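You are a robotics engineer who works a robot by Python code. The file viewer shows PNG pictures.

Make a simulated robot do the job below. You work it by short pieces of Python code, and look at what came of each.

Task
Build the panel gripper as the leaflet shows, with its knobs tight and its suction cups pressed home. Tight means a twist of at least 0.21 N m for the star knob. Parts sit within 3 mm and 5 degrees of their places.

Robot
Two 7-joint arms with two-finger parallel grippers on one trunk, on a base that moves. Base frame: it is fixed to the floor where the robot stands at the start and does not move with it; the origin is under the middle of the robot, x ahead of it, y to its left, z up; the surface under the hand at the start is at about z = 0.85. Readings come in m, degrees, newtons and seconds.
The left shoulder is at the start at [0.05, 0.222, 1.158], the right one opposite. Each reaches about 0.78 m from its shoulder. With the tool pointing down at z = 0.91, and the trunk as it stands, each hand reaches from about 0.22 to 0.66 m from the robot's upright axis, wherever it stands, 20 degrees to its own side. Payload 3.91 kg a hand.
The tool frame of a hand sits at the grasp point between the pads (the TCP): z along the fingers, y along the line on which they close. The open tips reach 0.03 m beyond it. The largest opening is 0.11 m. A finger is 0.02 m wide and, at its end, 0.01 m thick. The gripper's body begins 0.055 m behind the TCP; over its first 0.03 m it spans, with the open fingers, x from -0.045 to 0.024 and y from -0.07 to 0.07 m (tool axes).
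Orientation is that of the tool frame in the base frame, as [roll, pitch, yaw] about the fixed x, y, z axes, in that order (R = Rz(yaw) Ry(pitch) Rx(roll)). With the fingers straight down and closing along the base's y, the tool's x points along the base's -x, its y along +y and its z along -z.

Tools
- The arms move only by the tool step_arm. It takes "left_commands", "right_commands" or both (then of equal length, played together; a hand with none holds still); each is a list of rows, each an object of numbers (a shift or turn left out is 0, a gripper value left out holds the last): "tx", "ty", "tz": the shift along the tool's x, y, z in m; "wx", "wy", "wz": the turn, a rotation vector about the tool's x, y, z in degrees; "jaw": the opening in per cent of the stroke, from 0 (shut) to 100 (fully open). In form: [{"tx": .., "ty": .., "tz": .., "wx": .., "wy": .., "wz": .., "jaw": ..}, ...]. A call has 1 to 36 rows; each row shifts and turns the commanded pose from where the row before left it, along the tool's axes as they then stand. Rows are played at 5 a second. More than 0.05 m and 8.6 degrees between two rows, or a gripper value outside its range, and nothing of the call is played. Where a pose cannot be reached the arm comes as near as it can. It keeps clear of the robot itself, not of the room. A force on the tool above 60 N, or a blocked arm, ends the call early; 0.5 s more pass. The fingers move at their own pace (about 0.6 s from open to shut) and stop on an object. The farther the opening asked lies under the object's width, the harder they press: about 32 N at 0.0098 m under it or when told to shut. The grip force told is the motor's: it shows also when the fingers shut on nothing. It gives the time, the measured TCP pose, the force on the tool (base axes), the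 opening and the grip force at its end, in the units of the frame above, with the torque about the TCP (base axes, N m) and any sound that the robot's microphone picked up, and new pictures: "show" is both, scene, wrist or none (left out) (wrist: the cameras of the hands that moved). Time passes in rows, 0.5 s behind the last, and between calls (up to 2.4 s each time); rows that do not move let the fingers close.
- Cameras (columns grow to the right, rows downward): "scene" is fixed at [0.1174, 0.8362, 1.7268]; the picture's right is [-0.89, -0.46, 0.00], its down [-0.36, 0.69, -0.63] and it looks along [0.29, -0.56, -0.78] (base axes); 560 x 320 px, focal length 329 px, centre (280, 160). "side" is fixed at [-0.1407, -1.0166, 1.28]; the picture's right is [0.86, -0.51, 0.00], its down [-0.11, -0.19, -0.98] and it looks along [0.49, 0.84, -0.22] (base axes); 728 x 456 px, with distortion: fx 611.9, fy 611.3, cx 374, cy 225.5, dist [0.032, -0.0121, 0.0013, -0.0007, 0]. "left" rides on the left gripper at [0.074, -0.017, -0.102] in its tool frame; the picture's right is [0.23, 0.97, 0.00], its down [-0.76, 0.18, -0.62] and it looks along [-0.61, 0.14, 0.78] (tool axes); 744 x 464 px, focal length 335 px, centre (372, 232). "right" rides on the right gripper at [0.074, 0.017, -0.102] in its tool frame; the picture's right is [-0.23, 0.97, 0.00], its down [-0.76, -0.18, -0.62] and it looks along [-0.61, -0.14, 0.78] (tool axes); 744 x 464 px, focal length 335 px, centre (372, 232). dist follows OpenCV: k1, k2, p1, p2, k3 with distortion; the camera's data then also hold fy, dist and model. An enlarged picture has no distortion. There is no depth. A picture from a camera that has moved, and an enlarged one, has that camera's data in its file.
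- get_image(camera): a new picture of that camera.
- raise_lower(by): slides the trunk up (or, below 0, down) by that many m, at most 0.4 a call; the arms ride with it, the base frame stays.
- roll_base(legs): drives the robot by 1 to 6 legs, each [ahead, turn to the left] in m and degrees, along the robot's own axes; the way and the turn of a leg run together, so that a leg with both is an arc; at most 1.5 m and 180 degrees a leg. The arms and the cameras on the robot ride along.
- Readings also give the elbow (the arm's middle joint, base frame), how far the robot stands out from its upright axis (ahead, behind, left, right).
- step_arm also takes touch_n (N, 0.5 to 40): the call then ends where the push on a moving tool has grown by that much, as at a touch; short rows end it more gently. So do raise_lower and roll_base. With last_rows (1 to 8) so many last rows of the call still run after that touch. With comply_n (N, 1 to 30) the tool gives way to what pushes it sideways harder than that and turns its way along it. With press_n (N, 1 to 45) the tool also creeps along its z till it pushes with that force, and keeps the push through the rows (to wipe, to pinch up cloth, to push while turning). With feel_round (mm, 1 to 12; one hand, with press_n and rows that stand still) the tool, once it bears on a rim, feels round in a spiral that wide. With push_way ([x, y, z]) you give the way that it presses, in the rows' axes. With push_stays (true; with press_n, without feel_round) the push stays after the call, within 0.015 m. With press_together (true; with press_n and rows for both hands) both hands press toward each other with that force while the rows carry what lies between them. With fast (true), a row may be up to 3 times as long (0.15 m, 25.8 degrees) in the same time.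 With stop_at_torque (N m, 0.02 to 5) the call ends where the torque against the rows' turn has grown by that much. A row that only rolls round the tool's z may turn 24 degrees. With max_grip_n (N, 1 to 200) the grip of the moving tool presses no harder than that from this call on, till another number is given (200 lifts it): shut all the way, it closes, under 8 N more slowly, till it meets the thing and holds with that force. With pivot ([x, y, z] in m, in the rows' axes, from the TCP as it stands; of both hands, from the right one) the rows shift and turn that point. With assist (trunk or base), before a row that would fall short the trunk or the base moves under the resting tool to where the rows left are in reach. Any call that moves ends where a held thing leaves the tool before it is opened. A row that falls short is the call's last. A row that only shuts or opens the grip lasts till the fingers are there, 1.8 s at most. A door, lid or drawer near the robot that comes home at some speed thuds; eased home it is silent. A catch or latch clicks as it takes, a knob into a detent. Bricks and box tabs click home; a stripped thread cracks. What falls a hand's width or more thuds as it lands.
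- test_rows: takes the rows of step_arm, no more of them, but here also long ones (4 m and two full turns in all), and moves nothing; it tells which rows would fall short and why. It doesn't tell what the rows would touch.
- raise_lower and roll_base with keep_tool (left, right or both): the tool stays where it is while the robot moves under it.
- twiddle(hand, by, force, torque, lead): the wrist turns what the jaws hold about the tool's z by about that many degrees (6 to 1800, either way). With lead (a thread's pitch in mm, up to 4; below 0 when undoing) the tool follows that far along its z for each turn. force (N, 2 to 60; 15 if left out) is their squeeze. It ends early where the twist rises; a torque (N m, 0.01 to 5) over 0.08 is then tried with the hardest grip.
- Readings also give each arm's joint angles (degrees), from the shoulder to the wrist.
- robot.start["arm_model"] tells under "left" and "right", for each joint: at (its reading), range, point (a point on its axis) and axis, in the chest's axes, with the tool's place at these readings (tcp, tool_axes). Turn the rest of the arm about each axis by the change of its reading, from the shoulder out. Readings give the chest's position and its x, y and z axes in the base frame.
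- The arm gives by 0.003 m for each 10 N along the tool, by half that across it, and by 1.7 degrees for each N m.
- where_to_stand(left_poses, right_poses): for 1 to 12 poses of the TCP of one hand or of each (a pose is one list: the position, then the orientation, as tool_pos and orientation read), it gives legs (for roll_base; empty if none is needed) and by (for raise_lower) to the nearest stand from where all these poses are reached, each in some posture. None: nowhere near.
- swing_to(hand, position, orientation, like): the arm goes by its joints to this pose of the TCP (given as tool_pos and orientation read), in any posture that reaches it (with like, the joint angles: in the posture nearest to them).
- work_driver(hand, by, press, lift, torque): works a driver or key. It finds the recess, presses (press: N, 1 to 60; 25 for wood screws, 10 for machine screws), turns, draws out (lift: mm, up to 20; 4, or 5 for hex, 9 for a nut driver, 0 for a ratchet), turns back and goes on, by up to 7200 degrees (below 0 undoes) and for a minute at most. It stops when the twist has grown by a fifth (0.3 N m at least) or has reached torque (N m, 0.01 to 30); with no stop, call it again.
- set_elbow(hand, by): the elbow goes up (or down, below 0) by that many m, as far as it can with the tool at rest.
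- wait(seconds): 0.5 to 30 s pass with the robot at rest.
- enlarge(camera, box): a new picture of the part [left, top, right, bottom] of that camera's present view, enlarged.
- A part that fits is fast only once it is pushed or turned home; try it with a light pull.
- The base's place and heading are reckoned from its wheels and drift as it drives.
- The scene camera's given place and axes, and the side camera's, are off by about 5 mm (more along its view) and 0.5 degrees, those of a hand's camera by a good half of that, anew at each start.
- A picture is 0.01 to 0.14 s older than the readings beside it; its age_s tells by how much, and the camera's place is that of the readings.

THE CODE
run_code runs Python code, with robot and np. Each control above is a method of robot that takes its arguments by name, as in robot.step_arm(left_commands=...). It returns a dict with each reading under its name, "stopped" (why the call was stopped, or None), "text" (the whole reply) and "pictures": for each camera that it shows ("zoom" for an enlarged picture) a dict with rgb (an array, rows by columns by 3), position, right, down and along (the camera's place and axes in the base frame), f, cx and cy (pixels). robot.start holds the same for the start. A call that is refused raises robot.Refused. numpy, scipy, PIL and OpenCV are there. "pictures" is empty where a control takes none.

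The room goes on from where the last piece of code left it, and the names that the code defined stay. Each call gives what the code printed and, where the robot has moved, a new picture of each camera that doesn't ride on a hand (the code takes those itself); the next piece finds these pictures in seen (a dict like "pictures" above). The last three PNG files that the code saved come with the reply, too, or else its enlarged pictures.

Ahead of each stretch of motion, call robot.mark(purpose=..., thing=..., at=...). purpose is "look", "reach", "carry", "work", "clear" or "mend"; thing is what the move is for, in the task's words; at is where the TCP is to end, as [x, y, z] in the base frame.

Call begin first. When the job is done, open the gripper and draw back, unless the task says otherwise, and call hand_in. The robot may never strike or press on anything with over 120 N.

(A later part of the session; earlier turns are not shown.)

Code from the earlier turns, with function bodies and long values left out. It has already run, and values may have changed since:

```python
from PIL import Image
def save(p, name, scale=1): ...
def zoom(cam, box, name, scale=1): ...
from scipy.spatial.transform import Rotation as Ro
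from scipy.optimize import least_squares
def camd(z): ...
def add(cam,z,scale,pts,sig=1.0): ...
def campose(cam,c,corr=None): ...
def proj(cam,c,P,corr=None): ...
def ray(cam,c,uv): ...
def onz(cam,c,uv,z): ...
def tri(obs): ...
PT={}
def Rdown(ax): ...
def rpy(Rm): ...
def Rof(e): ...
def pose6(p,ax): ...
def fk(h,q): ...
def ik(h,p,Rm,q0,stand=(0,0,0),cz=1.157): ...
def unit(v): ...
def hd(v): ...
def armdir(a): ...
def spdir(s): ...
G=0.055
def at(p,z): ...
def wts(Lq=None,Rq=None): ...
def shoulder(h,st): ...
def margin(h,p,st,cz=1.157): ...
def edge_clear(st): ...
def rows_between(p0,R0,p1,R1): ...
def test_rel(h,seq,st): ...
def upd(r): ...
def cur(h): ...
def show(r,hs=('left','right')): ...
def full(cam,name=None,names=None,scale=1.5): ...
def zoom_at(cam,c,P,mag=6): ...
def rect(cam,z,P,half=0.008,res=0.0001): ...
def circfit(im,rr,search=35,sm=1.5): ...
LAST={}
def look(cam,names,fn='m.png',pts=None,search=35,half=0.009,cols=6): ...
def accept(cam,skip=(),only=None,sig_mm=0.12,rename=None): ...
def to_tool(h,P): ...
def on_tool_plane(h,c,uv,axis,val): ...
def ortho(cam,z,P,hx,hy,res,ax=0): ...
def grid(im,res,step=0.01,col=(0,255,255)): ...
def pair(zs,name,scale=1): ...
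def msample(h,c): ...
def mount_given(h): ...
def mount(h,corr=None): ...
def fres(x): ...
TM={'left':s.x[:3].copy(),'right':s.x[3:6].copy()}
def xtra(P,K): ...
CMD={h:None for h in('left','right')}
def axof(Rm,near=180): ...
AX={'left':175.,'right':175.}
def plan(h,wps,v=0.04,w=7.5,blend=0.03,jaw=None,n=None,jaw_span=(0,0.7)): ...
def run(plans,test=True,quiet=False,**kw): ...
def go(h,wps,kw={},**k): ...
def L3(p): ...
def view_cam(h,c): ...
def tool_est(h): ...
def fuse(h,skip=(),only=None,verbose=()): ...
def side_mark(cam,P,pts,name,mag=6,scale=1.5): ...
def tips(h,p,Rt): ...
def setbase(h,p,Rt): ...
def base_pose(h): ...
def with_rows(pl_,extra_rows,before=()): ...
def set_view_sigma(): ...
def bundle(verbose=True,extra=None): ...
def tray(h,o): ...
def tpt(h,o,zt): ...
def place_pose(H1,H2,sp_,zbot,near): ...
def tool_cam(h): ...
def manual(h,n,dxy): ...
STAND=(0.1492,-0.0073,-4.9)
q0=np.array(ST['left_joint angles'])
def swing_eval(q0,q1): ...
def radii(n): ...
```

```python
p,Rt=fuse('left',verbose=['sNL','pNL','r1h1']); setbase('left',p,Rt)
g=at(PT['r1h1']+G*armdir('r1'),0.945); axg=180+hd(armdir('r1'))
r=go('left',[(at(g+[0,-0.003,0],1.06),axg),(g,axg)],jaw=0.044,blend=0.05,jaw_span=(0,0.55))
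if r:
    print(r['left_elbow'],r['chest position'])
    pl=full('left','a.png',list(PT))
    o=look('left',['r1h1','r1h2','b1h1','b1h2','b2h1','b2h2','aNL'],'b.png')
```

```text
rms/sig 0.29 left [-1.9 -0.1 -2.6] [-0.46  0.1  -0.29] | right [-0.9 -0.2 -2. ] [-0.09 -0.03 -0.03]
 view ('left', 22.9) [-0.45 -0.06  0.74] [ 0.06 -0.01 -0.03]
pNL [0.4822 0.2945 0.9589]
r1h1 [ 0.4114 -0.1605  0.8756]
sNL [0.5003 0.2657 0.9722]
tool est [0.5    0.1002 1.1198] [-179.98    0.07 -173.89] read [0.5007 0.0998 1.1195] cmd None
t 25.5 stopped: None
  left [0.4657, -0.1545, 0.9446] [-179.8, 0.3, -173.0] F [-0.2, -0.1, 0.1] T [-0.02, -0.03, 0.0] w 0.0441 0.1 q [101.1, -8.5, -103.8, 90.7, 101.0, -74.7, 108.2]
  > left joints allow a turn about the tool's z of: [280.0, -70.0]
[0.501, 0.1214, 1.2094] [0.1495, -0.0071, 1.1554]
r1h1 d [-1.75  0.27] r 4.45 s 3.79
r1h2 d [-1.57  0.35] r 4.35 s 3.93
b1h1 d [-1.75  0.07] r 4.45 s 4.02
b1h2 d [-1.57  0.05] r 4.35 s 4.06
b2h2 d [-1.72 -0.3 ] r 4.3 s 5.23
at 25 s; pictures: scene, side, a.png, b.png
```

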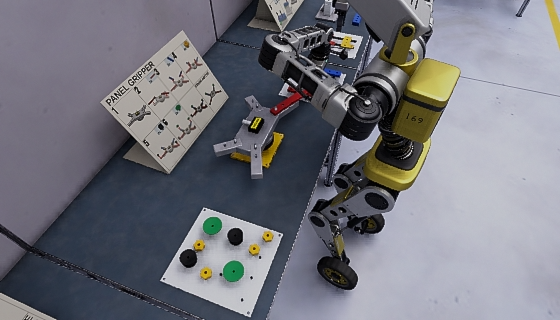

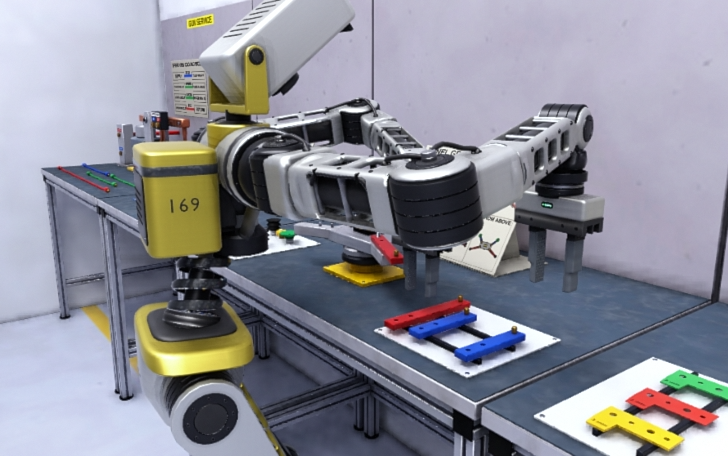

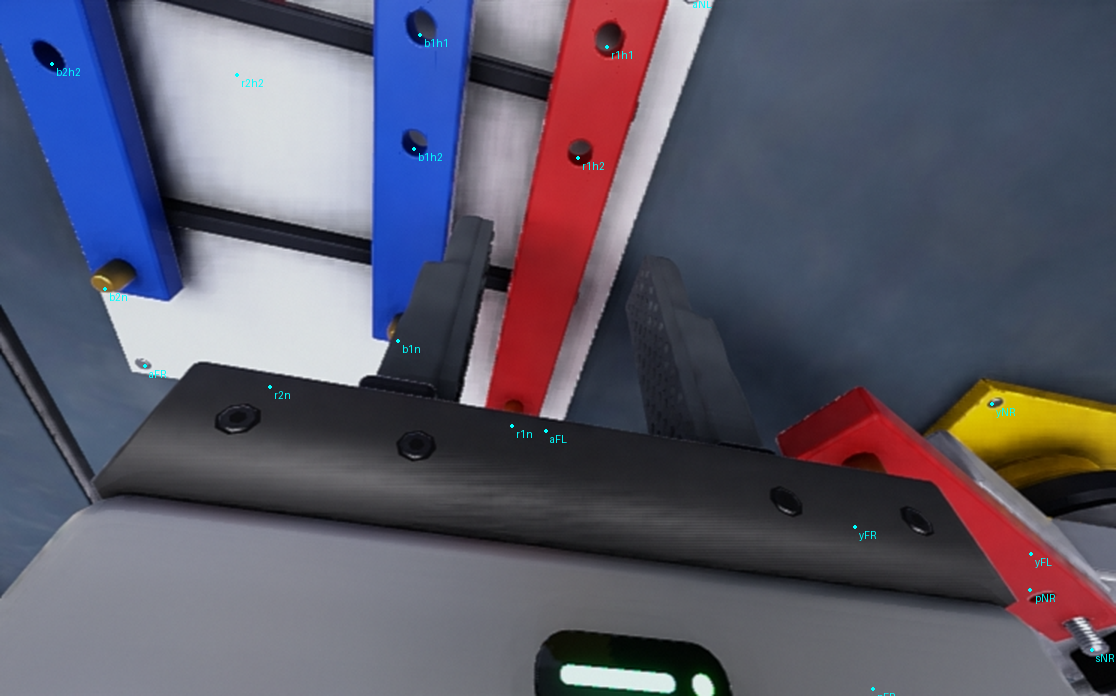

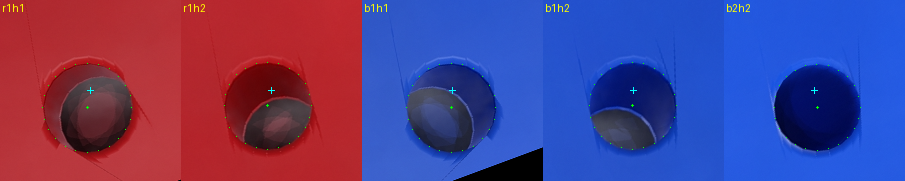

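```python
p,Rt=fuse('left',verbose=['r1h1']); setbase('left',p,Rt)
g=at(PT['r1h1']+G*armdir('r1'),PT['r1h1'][2]+0.0205); axg=180+hd(armdir('r1'))
gap=[]
for uv in [(862,387),(778,440)]:
    q=(onz('left',camd(pl),np.array(uv)/1.5,0.962)-g)@Rdown(axg); print(q); gap.append(q[1]-0.054)
if min(gap)>0.008:
    r=run({'left':plan('left',[(g,axg)],v=0.02)},touch_n=8)
    if r['stopped'] is None:
        r=upd(robot.step_arm(left_commands=[{'jaw':0.}])); show(r,['left'])
    pl=full('left','a.png',list(PT))
    o=look('left',['r1h1','r1h2','b1h1','b1h2','b2h2','sNR'],'b.png')
```

```text
rms/sig 0.29 left [-2.   0.1 -2.1] [-0.46  0.07 -0.26] | right [-0.8 -0.3 -2.1] [-0.08 -0.07  0.03]
 view ('left', 25.5) [ 1.01 -0.06 -0.32] [-0.01 -0.02  0.04]
r1h1 [ 0.4112 -0.1603  0.8756]
tool est [ 0.4661 -0.1545  0.9453] [-179.96    0.23 -173.01] read [ 0.4657 -0.1545  0.9446] cmd [ 0.466  -0.1539  0.945 ]
[ 0.0107  0.0709 -0.0659]
[-0.0117  0.0609 -0.0659]
at 25 s; pictures: none, as the robot has not moved
```

```python
gap=[((onz('left',camd(pl),np.array(uv)/1.5,0.950)-g)@Rdown(axg))[1]-0.054 for uv in [(862,387),(778,440)]]; print(gap)
if min(gap)>0.008:
    r=run({'left':plan('left',[(g,axg)],v=0.02)},touch_n=8)
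    if r['stopped'] is None:
        r=upd(robot.step_arm(left_commands=[{'jaw':0.}])); show(r,['left'])
    pl=full('left','a.png',list(PT))
    o=look('left',['r1h1','r1h2','b1h1','b1h2','b2h2'],'b.png')
```

```text
[np.float64(0.02916793261469281), np.float64(0.017827058012951487)]
t 27.8 stopped: None
  left [0.4632, -0.1544, 0.8958] [179.9, -0.1, -173.1] F [0.1, 0.4, -0.5] T [0.01, -0.02, 0.01] w 0.0441 0.1 q [96.3, -10.1, -109.0, 89.1, 97.2, -70.2, 108.7]
  > left joints allow a turn about the tool's z of: [280.0, -60.0]
t 28.4 stopped: None
  left [0.463, -0.1543, 0.8959] [179.9, -0.1, -173.1] F [0.2, -0.5, 0.9] T [-0.02, -0.02, 0.02] w 0.0275 32.1 q [96.3, -10.1, -109.0, 89.2, 97.2, -70.2, 108.7]
r1h1 d [-0.35 -0.05] r 4.47 s 3.72
r1h2 d [-0.12  0.02] r 4.38 s 3.85
b1h1 d [-0.2  -0.65] r 4.45 s 4.11
b1h2 d [ 0.12 -0.57] r 4.35 s 4.35
at 28 s; pictures: scene, side, a.png, b.png
```

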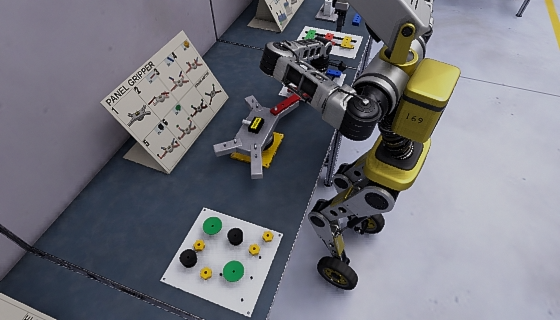

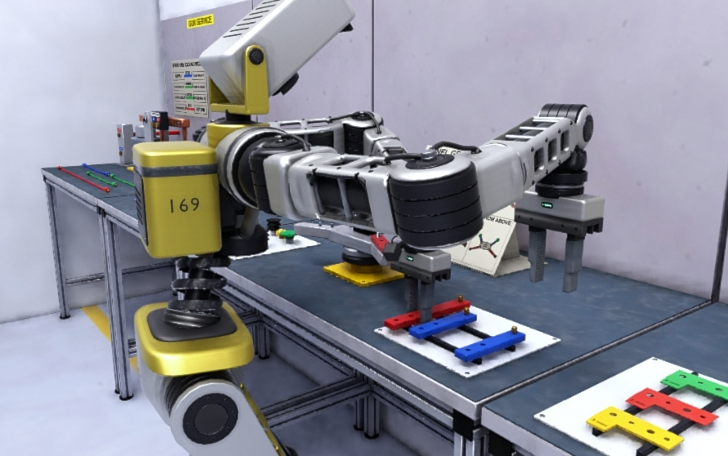

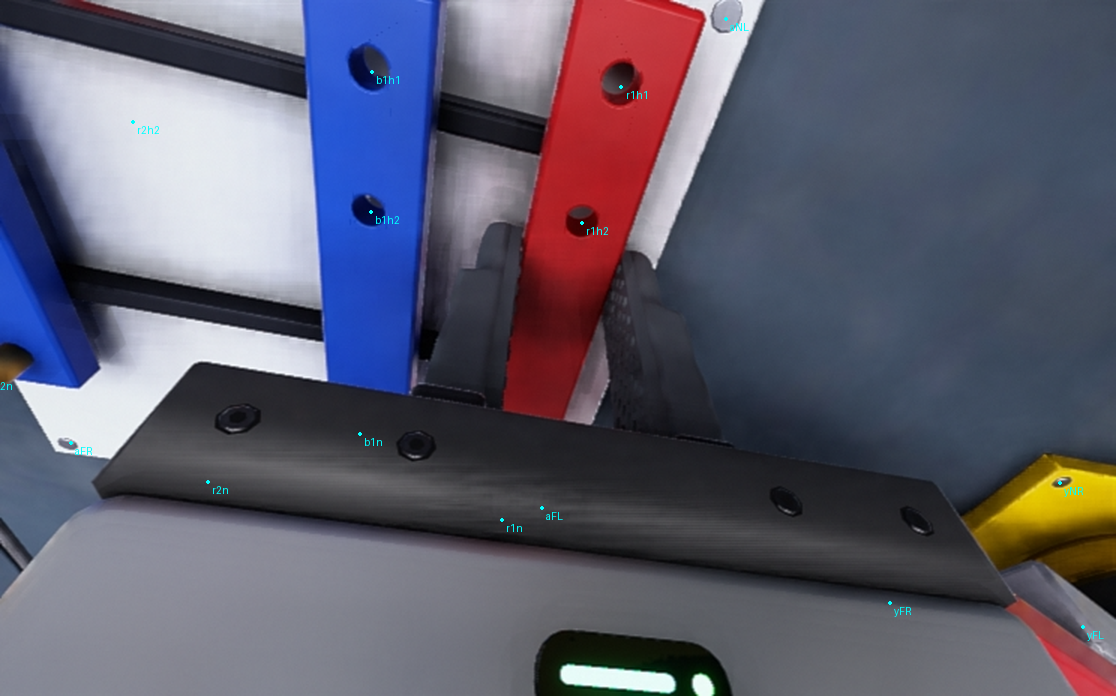

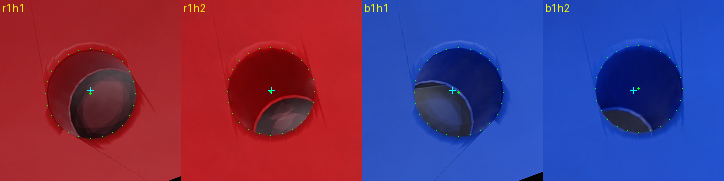

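```python
p,Rt=fuse('left',skip=['r1h1','r1h2'],verbose=['r1h1'])
def held_pair(h,n1,n2):
    a,b=LAST[h][n1],LAST[h][n2]; zt=0.02
    d=np.linalg.norm(tpt(h,a,zt)-tpt(h,b,zt)); z2=TM[h][2]+(zt-TM[h][2])*0.0340/d
    return z2
zt=((PT['r1h1']-p)@Rt)[2]; z2=held_pair('left','r1h1','r1h2'); print('zt',zt,'by spacing',z2); zt=(zt+z2)/2
HELD={n:tpt('left',LAST['left'][n],zt) for n in('r1h1','r1h2')}; print(HELD)
tp,ax=place_pose(HELD['r1h1'],HELD['r1h2'],'NL',PT['sNL'][2]+0.007,302); print(tp,ax)
setbase('left',p,Rt); a0=axof(Rt,AX['left'])
pl_=plan('left',[(at(p,1.045),a0),(at(tp,1.045),ax),(tp,ax)],blend=0.03); print(len(pl_[0]))
print(robot.test_rows(left_commands=pl_[0]+[{'tz':0.032}])['text'])
```

```text
rms/sig 0.29 left [-1.8  0.1 -1.9] [-0.46  0.06 -0.26] | right [-0.8 -0.3 -2.1] [-0.08 -0.08  0.03]
 view ('left', 28.4) [ 0.31  0.31 -0.59] [ 0.01 -0.   -0.01]
r1h1 [ 0.4111 -0.1603  0.8757]
tool est [ 0.464  -0.154   0.8959] [ 179.89   -0.17 -173.  ] read [ 0.463  -0.1543  0.8959] cmd [ 0.4658 -0.1537  0.8961]
zt 0.020336578108673013 by spacing 0.019883931389904352
{'r1h1': array([0.0533, 0.0002, 0.0201]), 'r1h2': array([0.0192, 0.0002, 0.0201])}
[0.4725 0.3108 1.0113] 302.17699000501807
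22
every row is in reach
at 28 s; pictures: scene, side
```

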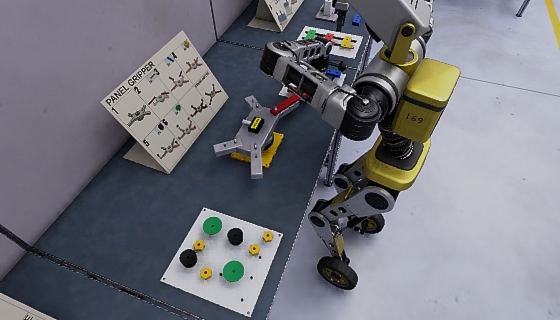

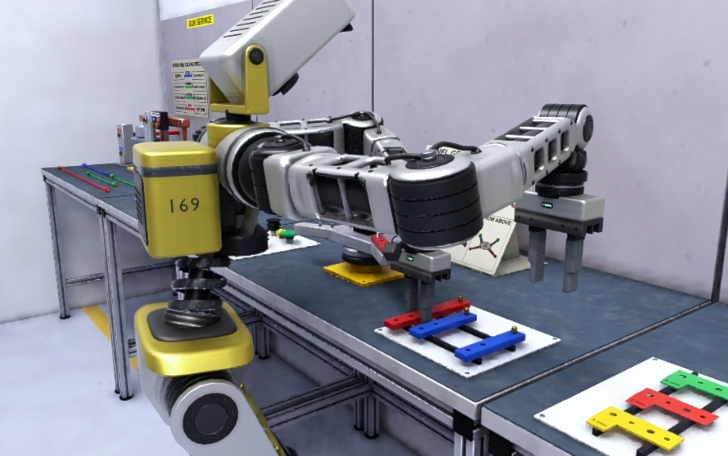

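```python
robot.mark(purpose='carry',thing='red arm',at=L3(at(tp,tp[2]-0.029)))
r=run({'left':pl_})
def hover_look(h,sp_,extra=()):
    p,Rt=tool_cam(h); print('cam tool',p,rpy(Rt))
    pts={n:p+Rt@v for n,v in HELD.items()}; pts.update({n:PT[n] for n in('s'+sp_,)+tuple(extra)})
    o=look(h,list(pts),'b.png',pts=pts)
    print({n:tpt(h,o[n],HELD[n][2]) for n in HELD})
    im=rect(h,o['s'+sp_]['z'],PT['s'+sp_],0.009,0.00003); grid((255*(im/255.)**0.7).astype(np.uint8),0.00003,0.001).save('c.png')
pl=full('left','a.png',list(PT))
hover_look('left','NL',['k1','k2','kNR','c1','g2','kFR'])
```

```text
t 33.2 stopped: None
  left [0.4767, 0.3109, 1.0113] [179.8, 0.0, -58.2] F [-0.1, 0.1, -1.8] T [-0.03, -0.02, 0.0] w 0.0275 32.0 q [123.7, 89.5, -113.7, 130.9, 96.9, -97.4, 168.6]
  > left joints allow a turn about the tool's z of: [340.0, 0.0]
cam tool [0.4761 0.3115 1.0109] [179.9235   0.028  -58.0019]
r1h1 d [ 0.03 -0.05] r 4.35 s 4.64
r1h2 d [ 0.05 -0.17] r 4.22 s 4.35
sNL d [1.38 0.72] r 2.88 s 3.83
k1 d [-0.28  3.57] r 4.3 s 0.55
k2 d [-3.27  2.87] r 4.28 s 0.72
kNR d [-0.75 -0.48] r 3.5 s 1.6
c1 d [-3.65 -3.23] r 2.72 s 1.33
g2 d [-1.4  -0.03] r 2.85 s 4.2
kFR d [-1.62  0.15] r 3.85 s 5.28
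{'r1h1': array([0.0533, 0.0002, 0.0201]), 'r1h2': array([0.0194, 0.0002, 0.0201])}
at 33 s; pictures: scene, side, a.png, b.png, c.png
```

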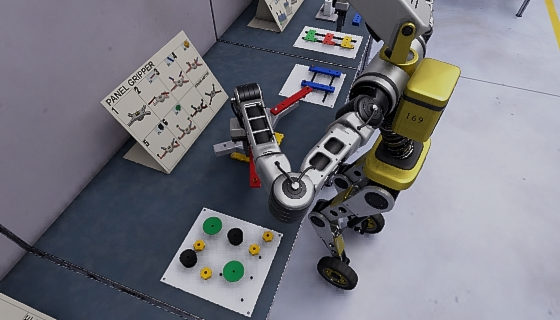

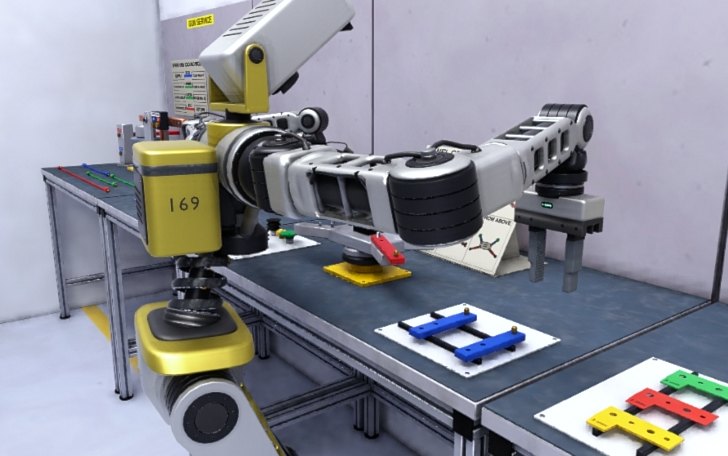

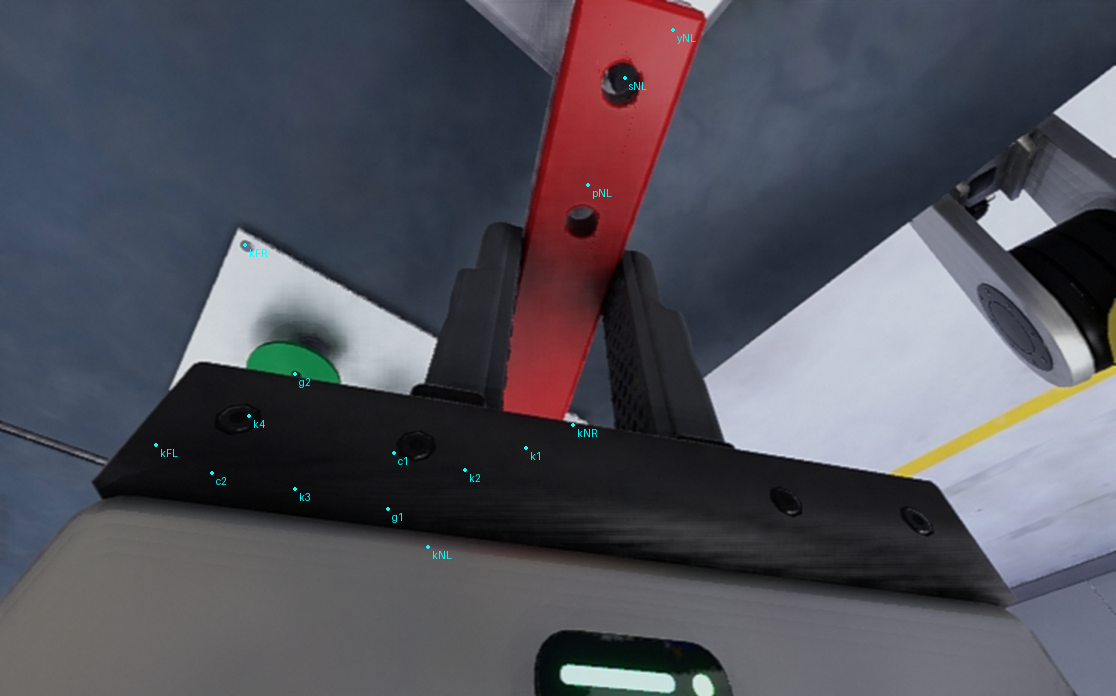

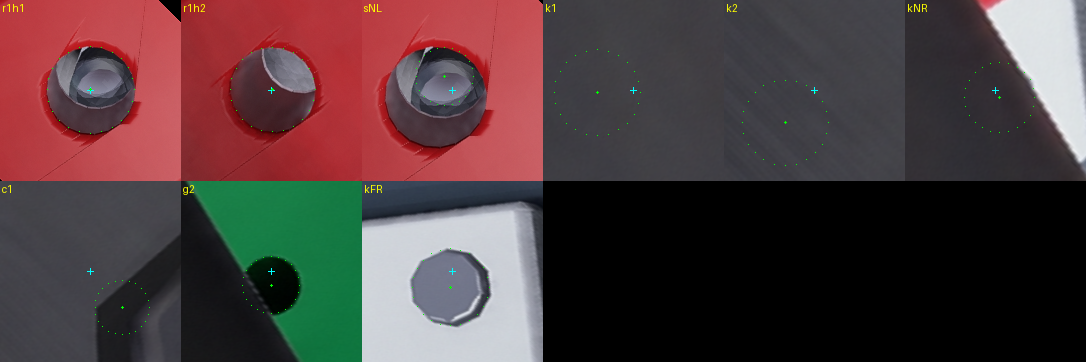

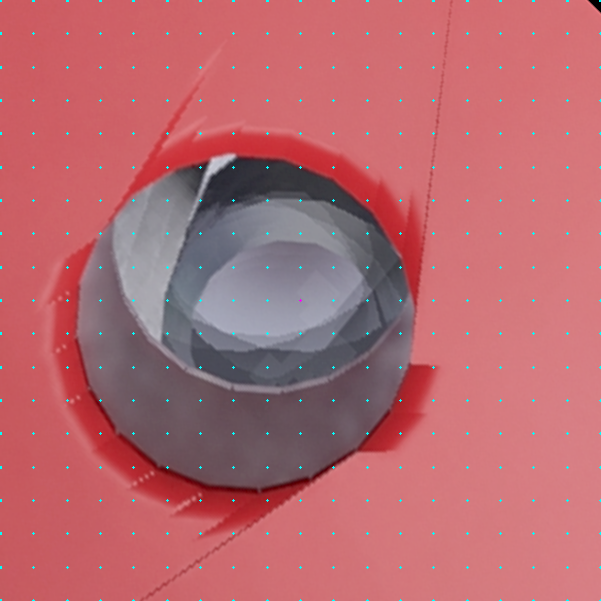

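```python
manual('left','sNL',(-1.35,0.25))
accept('left',only=['sNL'],sig_mm=0.4)
p,Rt=fuse('left',only=['kFR','g2'],verbose=['sNL','pNL'])
ZSP=PT['sNL'][2]-0.022
tp,ax=place_pose(HELD['r1h1'],HELD['r1h2'],'NL',PT['sNL'][2]+0.003,302); print(tp,ax,(tp-p)*1000)
setbase('left',p,Rt)
r=run({'left':plan('left',[(tp,ax)],v=0.004)},touch_n=6)
hover_look('left','NL',['g2','kFR'])
```

```text
rms/sig 0.29 left [-1.9 -0.1 -2.1] [-0.43  0.09 -0.3 ] | right [-0.9 -0.3 -2.1] [-0.07 -0.06 -0.02]
 view ('left', 33.2) [ 0.53 -0.12  0.19] [ 0.   -0.01 -0.01]
pNL [0.482  0.2944 0.9588]
sNL [0.5001 0.2656 0.9721]
tool est [0.4768 0.3112 1.0112] [179.91   0.02 -58.04] read [0.4767 0.3109 1.0113] cmd [0.4725 0.3108 1.0113]
[0.4719 0.3108 1.0073] 302.22562308882567 [-4.9575 -0.4495 -3.9295]
t 34.3 stopped: None
  left [0.4696, 0.3115, 1.0076] [-180.0, -0.2, -57.5] F [0.5, -0.4, -2.0] T [-0.06, 0.0, -0.01] w 0.0275 31.8 q [123.2, 91.0, -113.8, 132.2, 96.0, -97.2, 168.9]
  > left joints allow a turn about the tool's z of: [340.0, 0.0]
cam tool [0.4708 0.3136 1.0083] [179.8962  -0.1253 -57.5893]
r1h1 d [ 0.1 -0.1] r 4.38 s 4.68
r1h2 d [ 0.12 -0.22] r 4.22 s 4.42
sNL d [-3.05  2.52] r 3.3 s 3.7
g2 d [-0.7   3.13] r 2.88 s 3.94
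kFR d [-0.38  2.62] r 3.9 s 5.27
{'r1h1': array([0.0534, 0.0002, 0.0201]), 'r1h2': array([0.0195, 0.0002, 0.0201])}
at 34 s; pictures: scene, side, b.png, c.png
```

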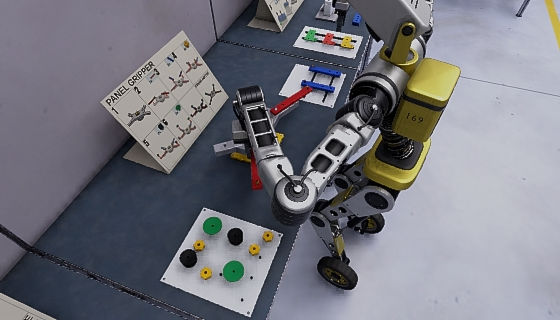

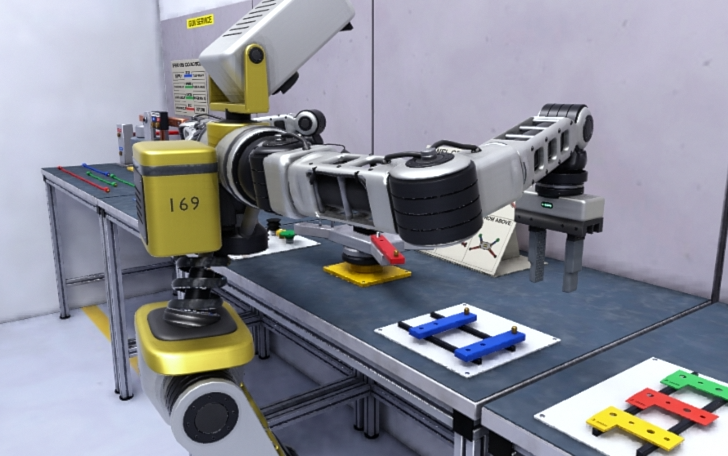

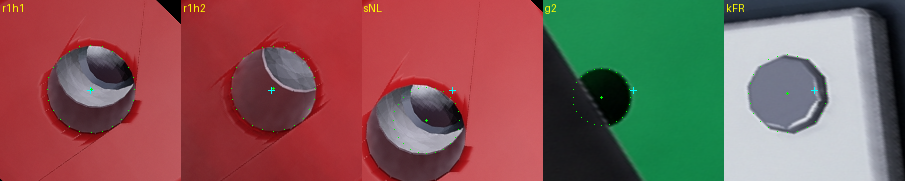

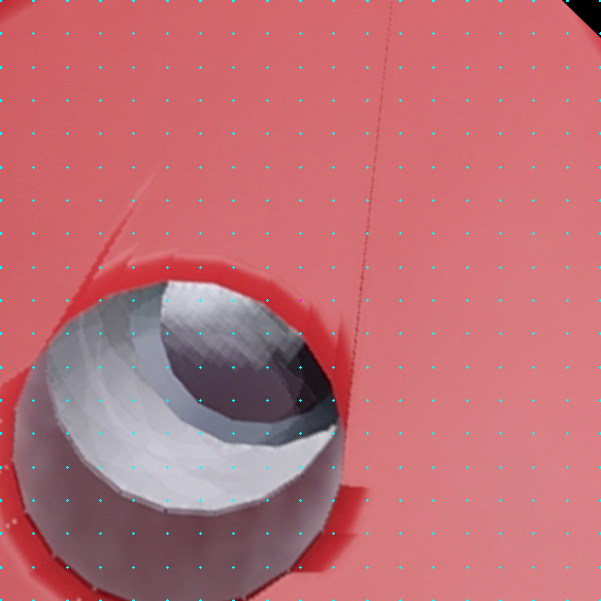

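```python
manual('left','sNL',(-0.66,1.17))
accept('left',only=['kFR','g2'],sig_mm=0.25)
p,Rt=fuse('left',only=['sNL'],verbose=['sNL','pNL'])
ZSP=PT['sNL'][2]-0.022
tp,ax=place_pose(HELD['r1h1'],HELD['r1h2'],'NL',ZSP,302); print(tp,ax,(tp-p)*1000)
setbase('left',p,Rt)
pl_=plan('left',[(at(tp,p[2]-0.001),ax),(tp-[0,0,0.003],ax)],v=0.004,blend=0.0005); print(len(pl_[0]))
r=run({'left':pl_},touch_n=6)
pl=full('left','a.png')
```

```text
rms/sig 0.29 left [-1.8 -0.2 -2.1] [-0.41  0.11 -0.29] | right [-1.  -0.3 -2.2] [-0.06 -0.06 -0.03]
 view ('left', 34.3) [ 0.32 -0.63 -0.92] [-0.07 -0.   -0.01]
pNL [0.4818 0.2946 0.9588]
sNL [0.4999 0.2658 0.9721]
tool est [0.4711 0.3127 1.0073] [179.87  -0.2  -57.58] read [0.4696 0.3115 1.0076] cmd [0.4719 0.3108 1.0073]
[0.4717 0.311  0.9823] 302.2224642340892 [  0.5452  -1.7837 -25.0464]
10
t 36.4 stopped: stopped in row 8 (left hand): the force on the tool changed by as much as was asked; the commanded pose now lies on the row's line, as far along as the tool got
  left [0.4715, 0.3097, 0.9906] [-179.9, -0.2, -58.1] F [0.0, 0.3, -2.3] T [0.01, 0.0, -0.03] w 0.0275 31.2 q [120.7, 91.0, -114.9, 132.7, 93.4, -94.4, 168.7]
  > left joints allow a turn about the tool's z of: [340.0, 0.0]
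  > stopped in row 8 (left hand): the force on the tool changed by as much as was asked; the commanded pose now lies on the row's line, as far along as the tool got
at 36 s; pictures: scene, side, a.png
```

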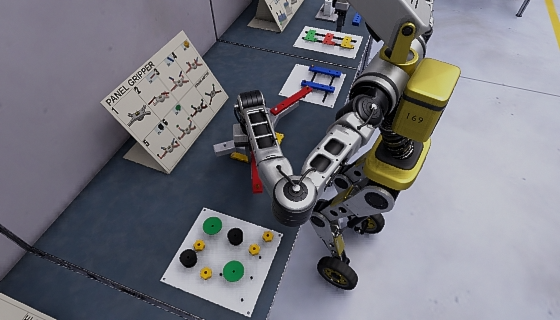

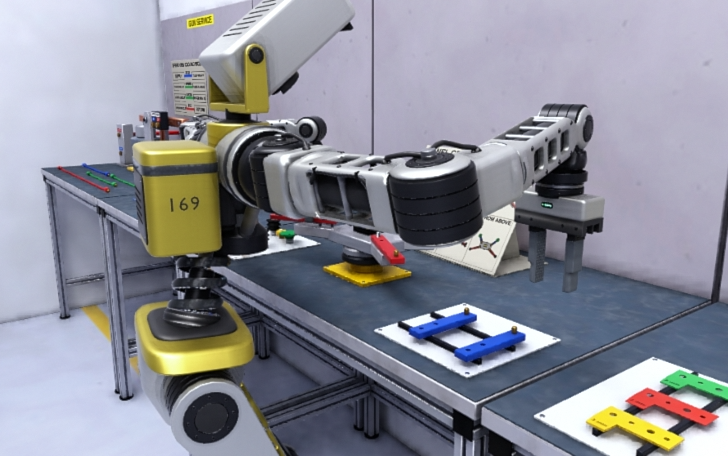

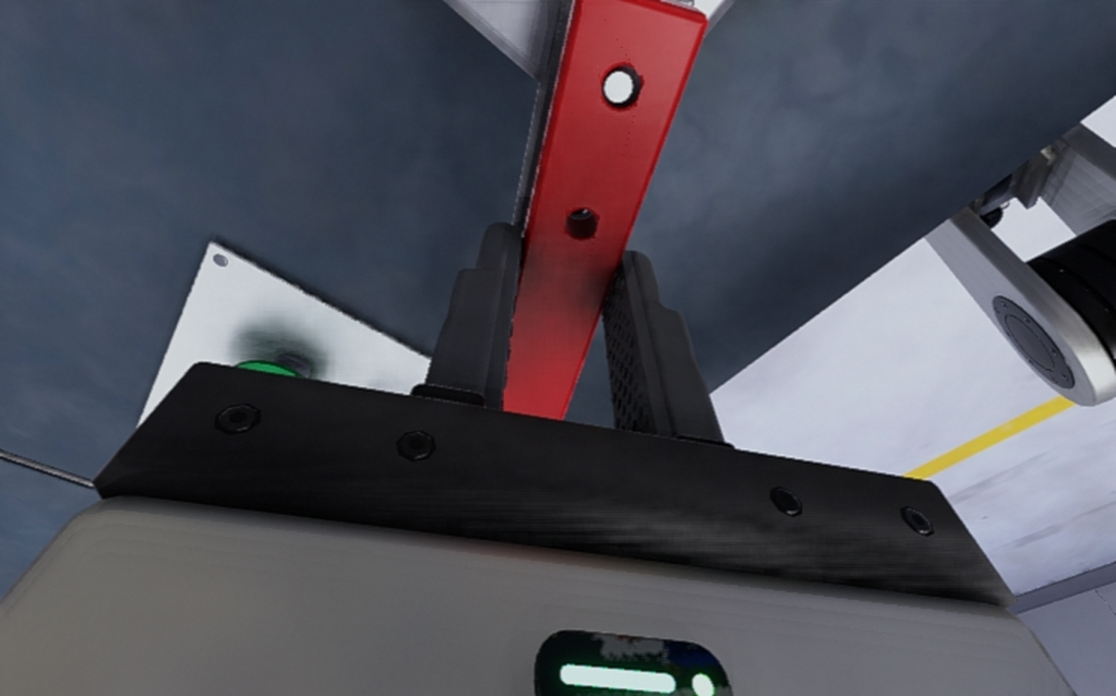

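```python
p,Rt=tool_cam('left'); print(p,rpy(Rt))
pts={n:p+Rt@v for n,v in HELD.items()}; pts.update({n:PT[n] for n in('sNL','pNL','kFR')})
o=look('left',list(pts),'b.png',pts=pts); print({n:tpt('left',o[n],HELD[n][2]) for n in HELD})
ims=[np.asarray(grid((255*(rect('left',o[n]['z'],PT[n],0.009,0.00003)/255.)**0.5).astype(np.uint8),0.00003,0.001)) for n in('sNL','pNL')]
Image.fromarray(np.concatenate(ims,1)).save('a.png')
z=side_mark('side',PT['pNL']+[-0.02,0.03,0],[],'c.png')
```

```text
[0.472  0.3111 0.9907] [-179.8829   -0.1888  -58.1557]
r1h1 d [-0.55  0.25] r 4.45 s 4.96
r1h2 d [-0.35  0.15] r 4.15 s 3.72
sNL d [0.37 0.57] r 3.0 s 7.41
pNL d [-2.48  2.4 ] r 2.3 s 2.52
kFR d [0.57 0.28] r 3.88 s 5.18
{'r1h1': array([0.0528, 0.0006, 0.0201]), 'r1h2': array([0.0189, 0.0004, 0.0201])}
at 36 s; pictures: b.png, a.png, c.png
```

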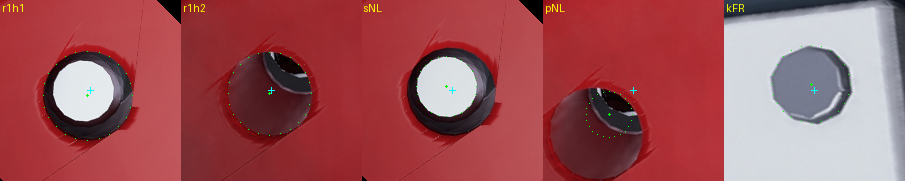

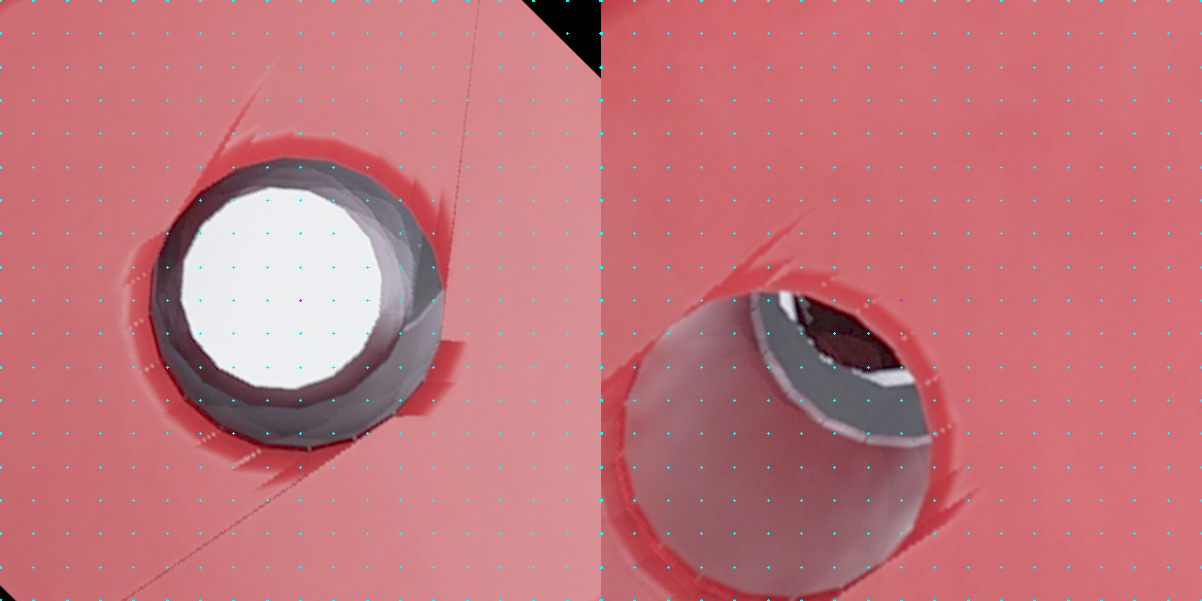

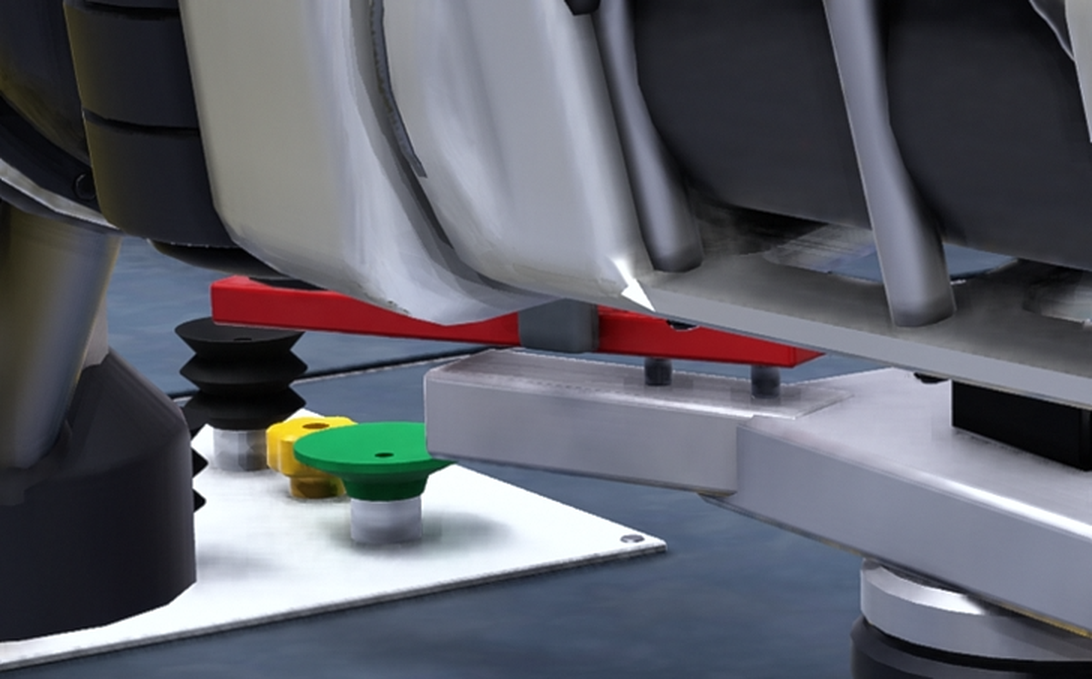

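```python
def fit_tilt(h,H0,names,r0=(4.36,4.22)):
    D=[tray(h,LAST[h][n]) for n in names]; rr=[LAST[h][n]['r']/10 for n in names]; piv=np.array([0,0,0.025])
    def pts(x): return [piv+Ro.from_rotvec([0,x[2],0]).as_matrix()@(H0[n]-piv)+[x[0],0,x[1]] for n in names]
    def res(x):
        r=[]
        for P,d,n,ra,rb in zip(pts(x),D,names,rr,r0):
            r+=list(((TM[h]+d*(P[2]-TM[h][2]))-P)[:2]/0.00007)
        return r+[x[0]/0.0003,x[1]/0.0005]
    s=least_squares(res,[0,0,0],x_scale=[.001,.001,.01]); print('dx,dz mm',s.x[:2]*1000,'tilt about tool y',np.degrees(s.x[2]),np.round(s.fun,1)); return s.x,pts(s.x)
H0={'r1h1':np.array([0.05335,0.0002,0.0201]),'r1h2':np.array([0.01945,0.0002,0.0201])}
x,HP=fit_tilt('left',H0,['r1h1','r1h2']); print(HP)
# side view: lower near edge of the arm, on the vertical plane of its side face
d=spdir('NL'); nrm=np.array([-d[1],d[0],0]); 
for uv in [(214,322),(500,344),(795,367),(430,374),(740,421)]:
    o_,dd=ray('side',camd(z),np.array(uv)/1.5); off=0.014 if uv[1]<370 else 0.017
    P0=PT['sNL']+nrm*off; P=o_+dd*((P0-o_)@nrm)/(dd@nrm); print(uv,'along',round((P-PT['sNL'])@d,4),'z',round(P[2],4))
```

```text
dx,dz mm [ 0.0953 -0.1342] tilt about tool y 2.3653137807101654 [-0.1 -0.1  0.1  0.7  0.3 -0.3]
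[array([0.0532, 0.0002, 0.0178]), array([0.0193, 0.0002, 0.0192])]
(214, 322) along 0.1716 z 0.9554
(500, 344) along 0.0756 z 0.9587
(795, 367) along -0.0179 z 0.962
(430, 374) along 0.0968 z 0.9488
(740, 421) along -0.0025 z 0.9462
at 36 s; pictures: none, as the robot has not moved
```

```python
def seq_plan(h,poses):
    p,Rm=base_pose(h); rows=[]
    for p1,R1 in poses: rows.append(rows_between(p,Rm,p1,R1)); p,Rm=p1,R1
    return rows,(p,Rm),axof(Rm,AX[h])
accept('left',only=['kFR'],sig_mm=0.25); p,Rt=fuse('left',only=['sNL'],verbose=['sNL']); setbase('left',p,Rt)
tilt=np.radians(2.25); Ra=Ro.from_rotvec([0,tilt,0]).as_matrix(); hm=HP[0]+Ra@[0,0,0.006]
axp=180+hd(spdir('NL')); R1=Rdown(axp)@Ra.T; c0=p+Rt@hm; c1=at(PT['sNL'],c0[2]); print('hole to stud',(c1-c0)*1000,'under side z',c0[2]-0.006)
poses=[]; sl=Ro.from_matrix(R1@Rt.T).as_rotvec()
for t in(.35,.7,1,1):
    Rk=Ro.from_rotvec(sl*t).as_matrix()@Rt; poses.append((c0+(c1-c0)*t-Rk@hm,Rk))
dz=c0[2]-0.006-ZSP+0.003
for t in np.linspace(0,1,6)[1:]: poses.append((c1-[0,0,dz*t]-R1@hm,R1))
robot.mark(purpose='mend',thing='red arm',at=L3(poses[-1][0]+[0,0,0.003]))
r=run({'left':seq_plan('left',poses)},touch_n=5)
z=side_mark('side',PT['pNL']+[-0.02,0.03,0],[],'c.png'); pl=full('left','a.png')
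```

```text
rms/sig 0.29 left [-1.6 -0.2 -2.2] [-0.42  0.11 -0.29] | right [-1.  -0.4 -2.2] [-0.07 -0.06 -0.02]
 view ('left', 36.4) [-0.27 -0.41  0.09] [0.02 0.02 0.03]
sNL [0.5    0.2659 0.9721]
tool est [0.4717 0.3106 0.9908] [-179.89   -0.17  -58.12] read [0.4715 0.3097 0.9906] cmd None
hole to stud [0.1375 0.7665 0.    ] under side z 0.9611844936879053
t 39.0 stopped: stopped in row 9 (left hand): the force on the tool changed by as much as was asked; the commanded pose now lies on the row's line, as far along as the tool got
  left [0.471, 0.3083, 0.9814] [180.0, 2.3, -57.6] F [0.4, 0.3, -1.2] T [-0.11, -0.06, 0.01] w 0.0275 31.9 q [118.6, 88.7, -115.5, 132.3, 92.1, -94.1, 170.7]
  > left joints allow a turn about the tool's z of: [340.0, 0.0]
  > stopped in row 9 (left hand): the force on the tool changed by as much as was asked; the commanded pose now lies on the row's line, as far along as the tool got
at 39 s; pictures: scene, side, c.png, a.png
```

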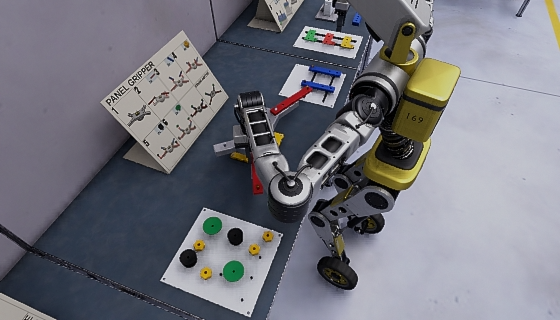

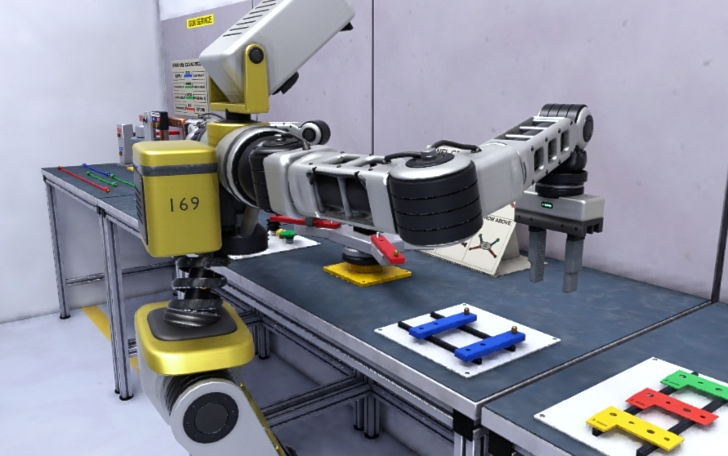

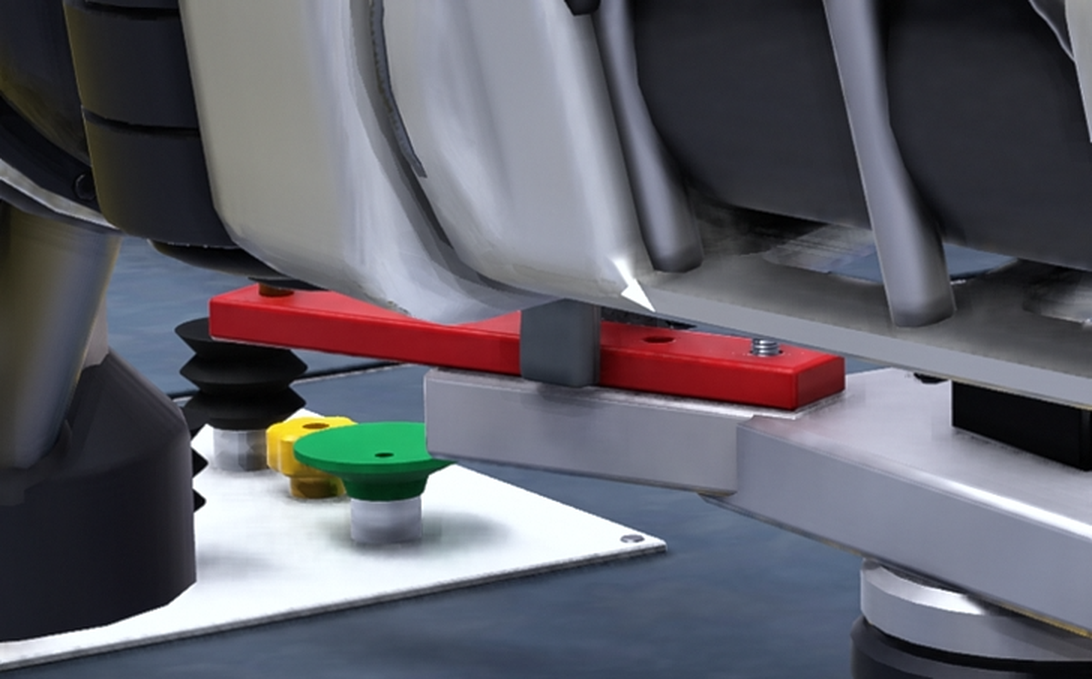

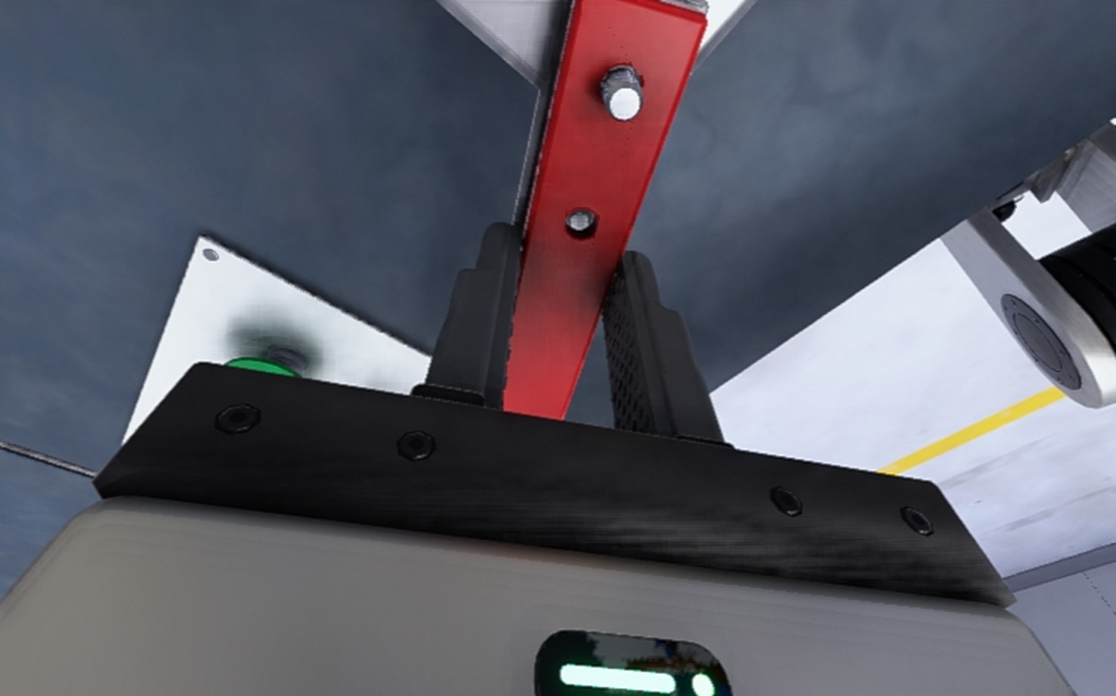

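```python
o=look('left',['sNL','kFR'],'b.png'); p,Rt=fuse('left',verbose=['sNL']); setbase('left',p,Rt); a0=axof(Rt,AX['left'])
GB=0.042
g=at(PT['b1h1']+GB*armdir('b1'),0.945); axg=180+hd(armdir('b1'))
pl_=plan('left',[(at(p,1.045),a0-3),(at(g,1.045),axg),(g,axg)],blend=0.035,v=0.045); print(len(pl_[0]))
t=robot.test_rows(left_commands=[{'jaw':40.}]+pl_[0]+[{'tz':0.05}])['text']; print(t)
if t.startswith('every'):
    robot.mark(purpose='reach',thing='blue arm',at=L3(at(g,0.897)))
    r=run({'left':with_rows(pl_,[],before=[{'jaw':40.}])})
    pl=full('left','a.png',list(PT))
    o=look('left',['b1h1','b1h2','b2h1','b2h2','aNL','b2n','aFR'],'b.png')
```

```text
sNL d [-0.4  -0.55] r 3.02 s 5.63
kFR d [0.03 1.17] r 3.92 s 5.18
rms/sig 0.29 left [-1.7 -0.3 -2. ] [-0.41  0.12 -0.28] | right [-0.9 -0.4 -2.2] [-0.06 -0.06 -0.02]
 view ('left', 39.0) [ 0.12  0.52 -0.99] [-0.08  0.02 -0.02]
sNL [0.4999 0.2657 0.9722]
tool est [0.4725 0.3096 0.9822] [179.9    2.33 -57.56] read [0.471  0.3083 0.9814] cmd None
20
every row is in reach
t 43.9 stopped: None
  left [0.4679, -0.2103, 0.9435] [179.9, 0.0, -173.0] F [-0.3, 0.6, 0.4] T [0.03, -0.01, -0.02] w 0.0442 0.1 q [97.1, -19.0, -102.0, 74.6, 100.6, -78.3, 103.8]
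  > left joints allow a turn about the tool's z of: [270.0, -70.0]
b1h1 d [-0.85  0.2 ] r 4.45 s 4.13
b1h2 d [-0.8   0.18] r 4.32 s 4.15
b2h2 d [-0.72 -0.15] r 4.3 s 4.66
aNL d [-1.12  0.3 ] r 3.88 s 5.42
b2n d [-0.5  -0.25] r 3.82 s 4.72
aFR d [-3.38 -2.72] r 3.55 s 0.58
at 44 s; pictures: scene, side, a.png, b.png
```

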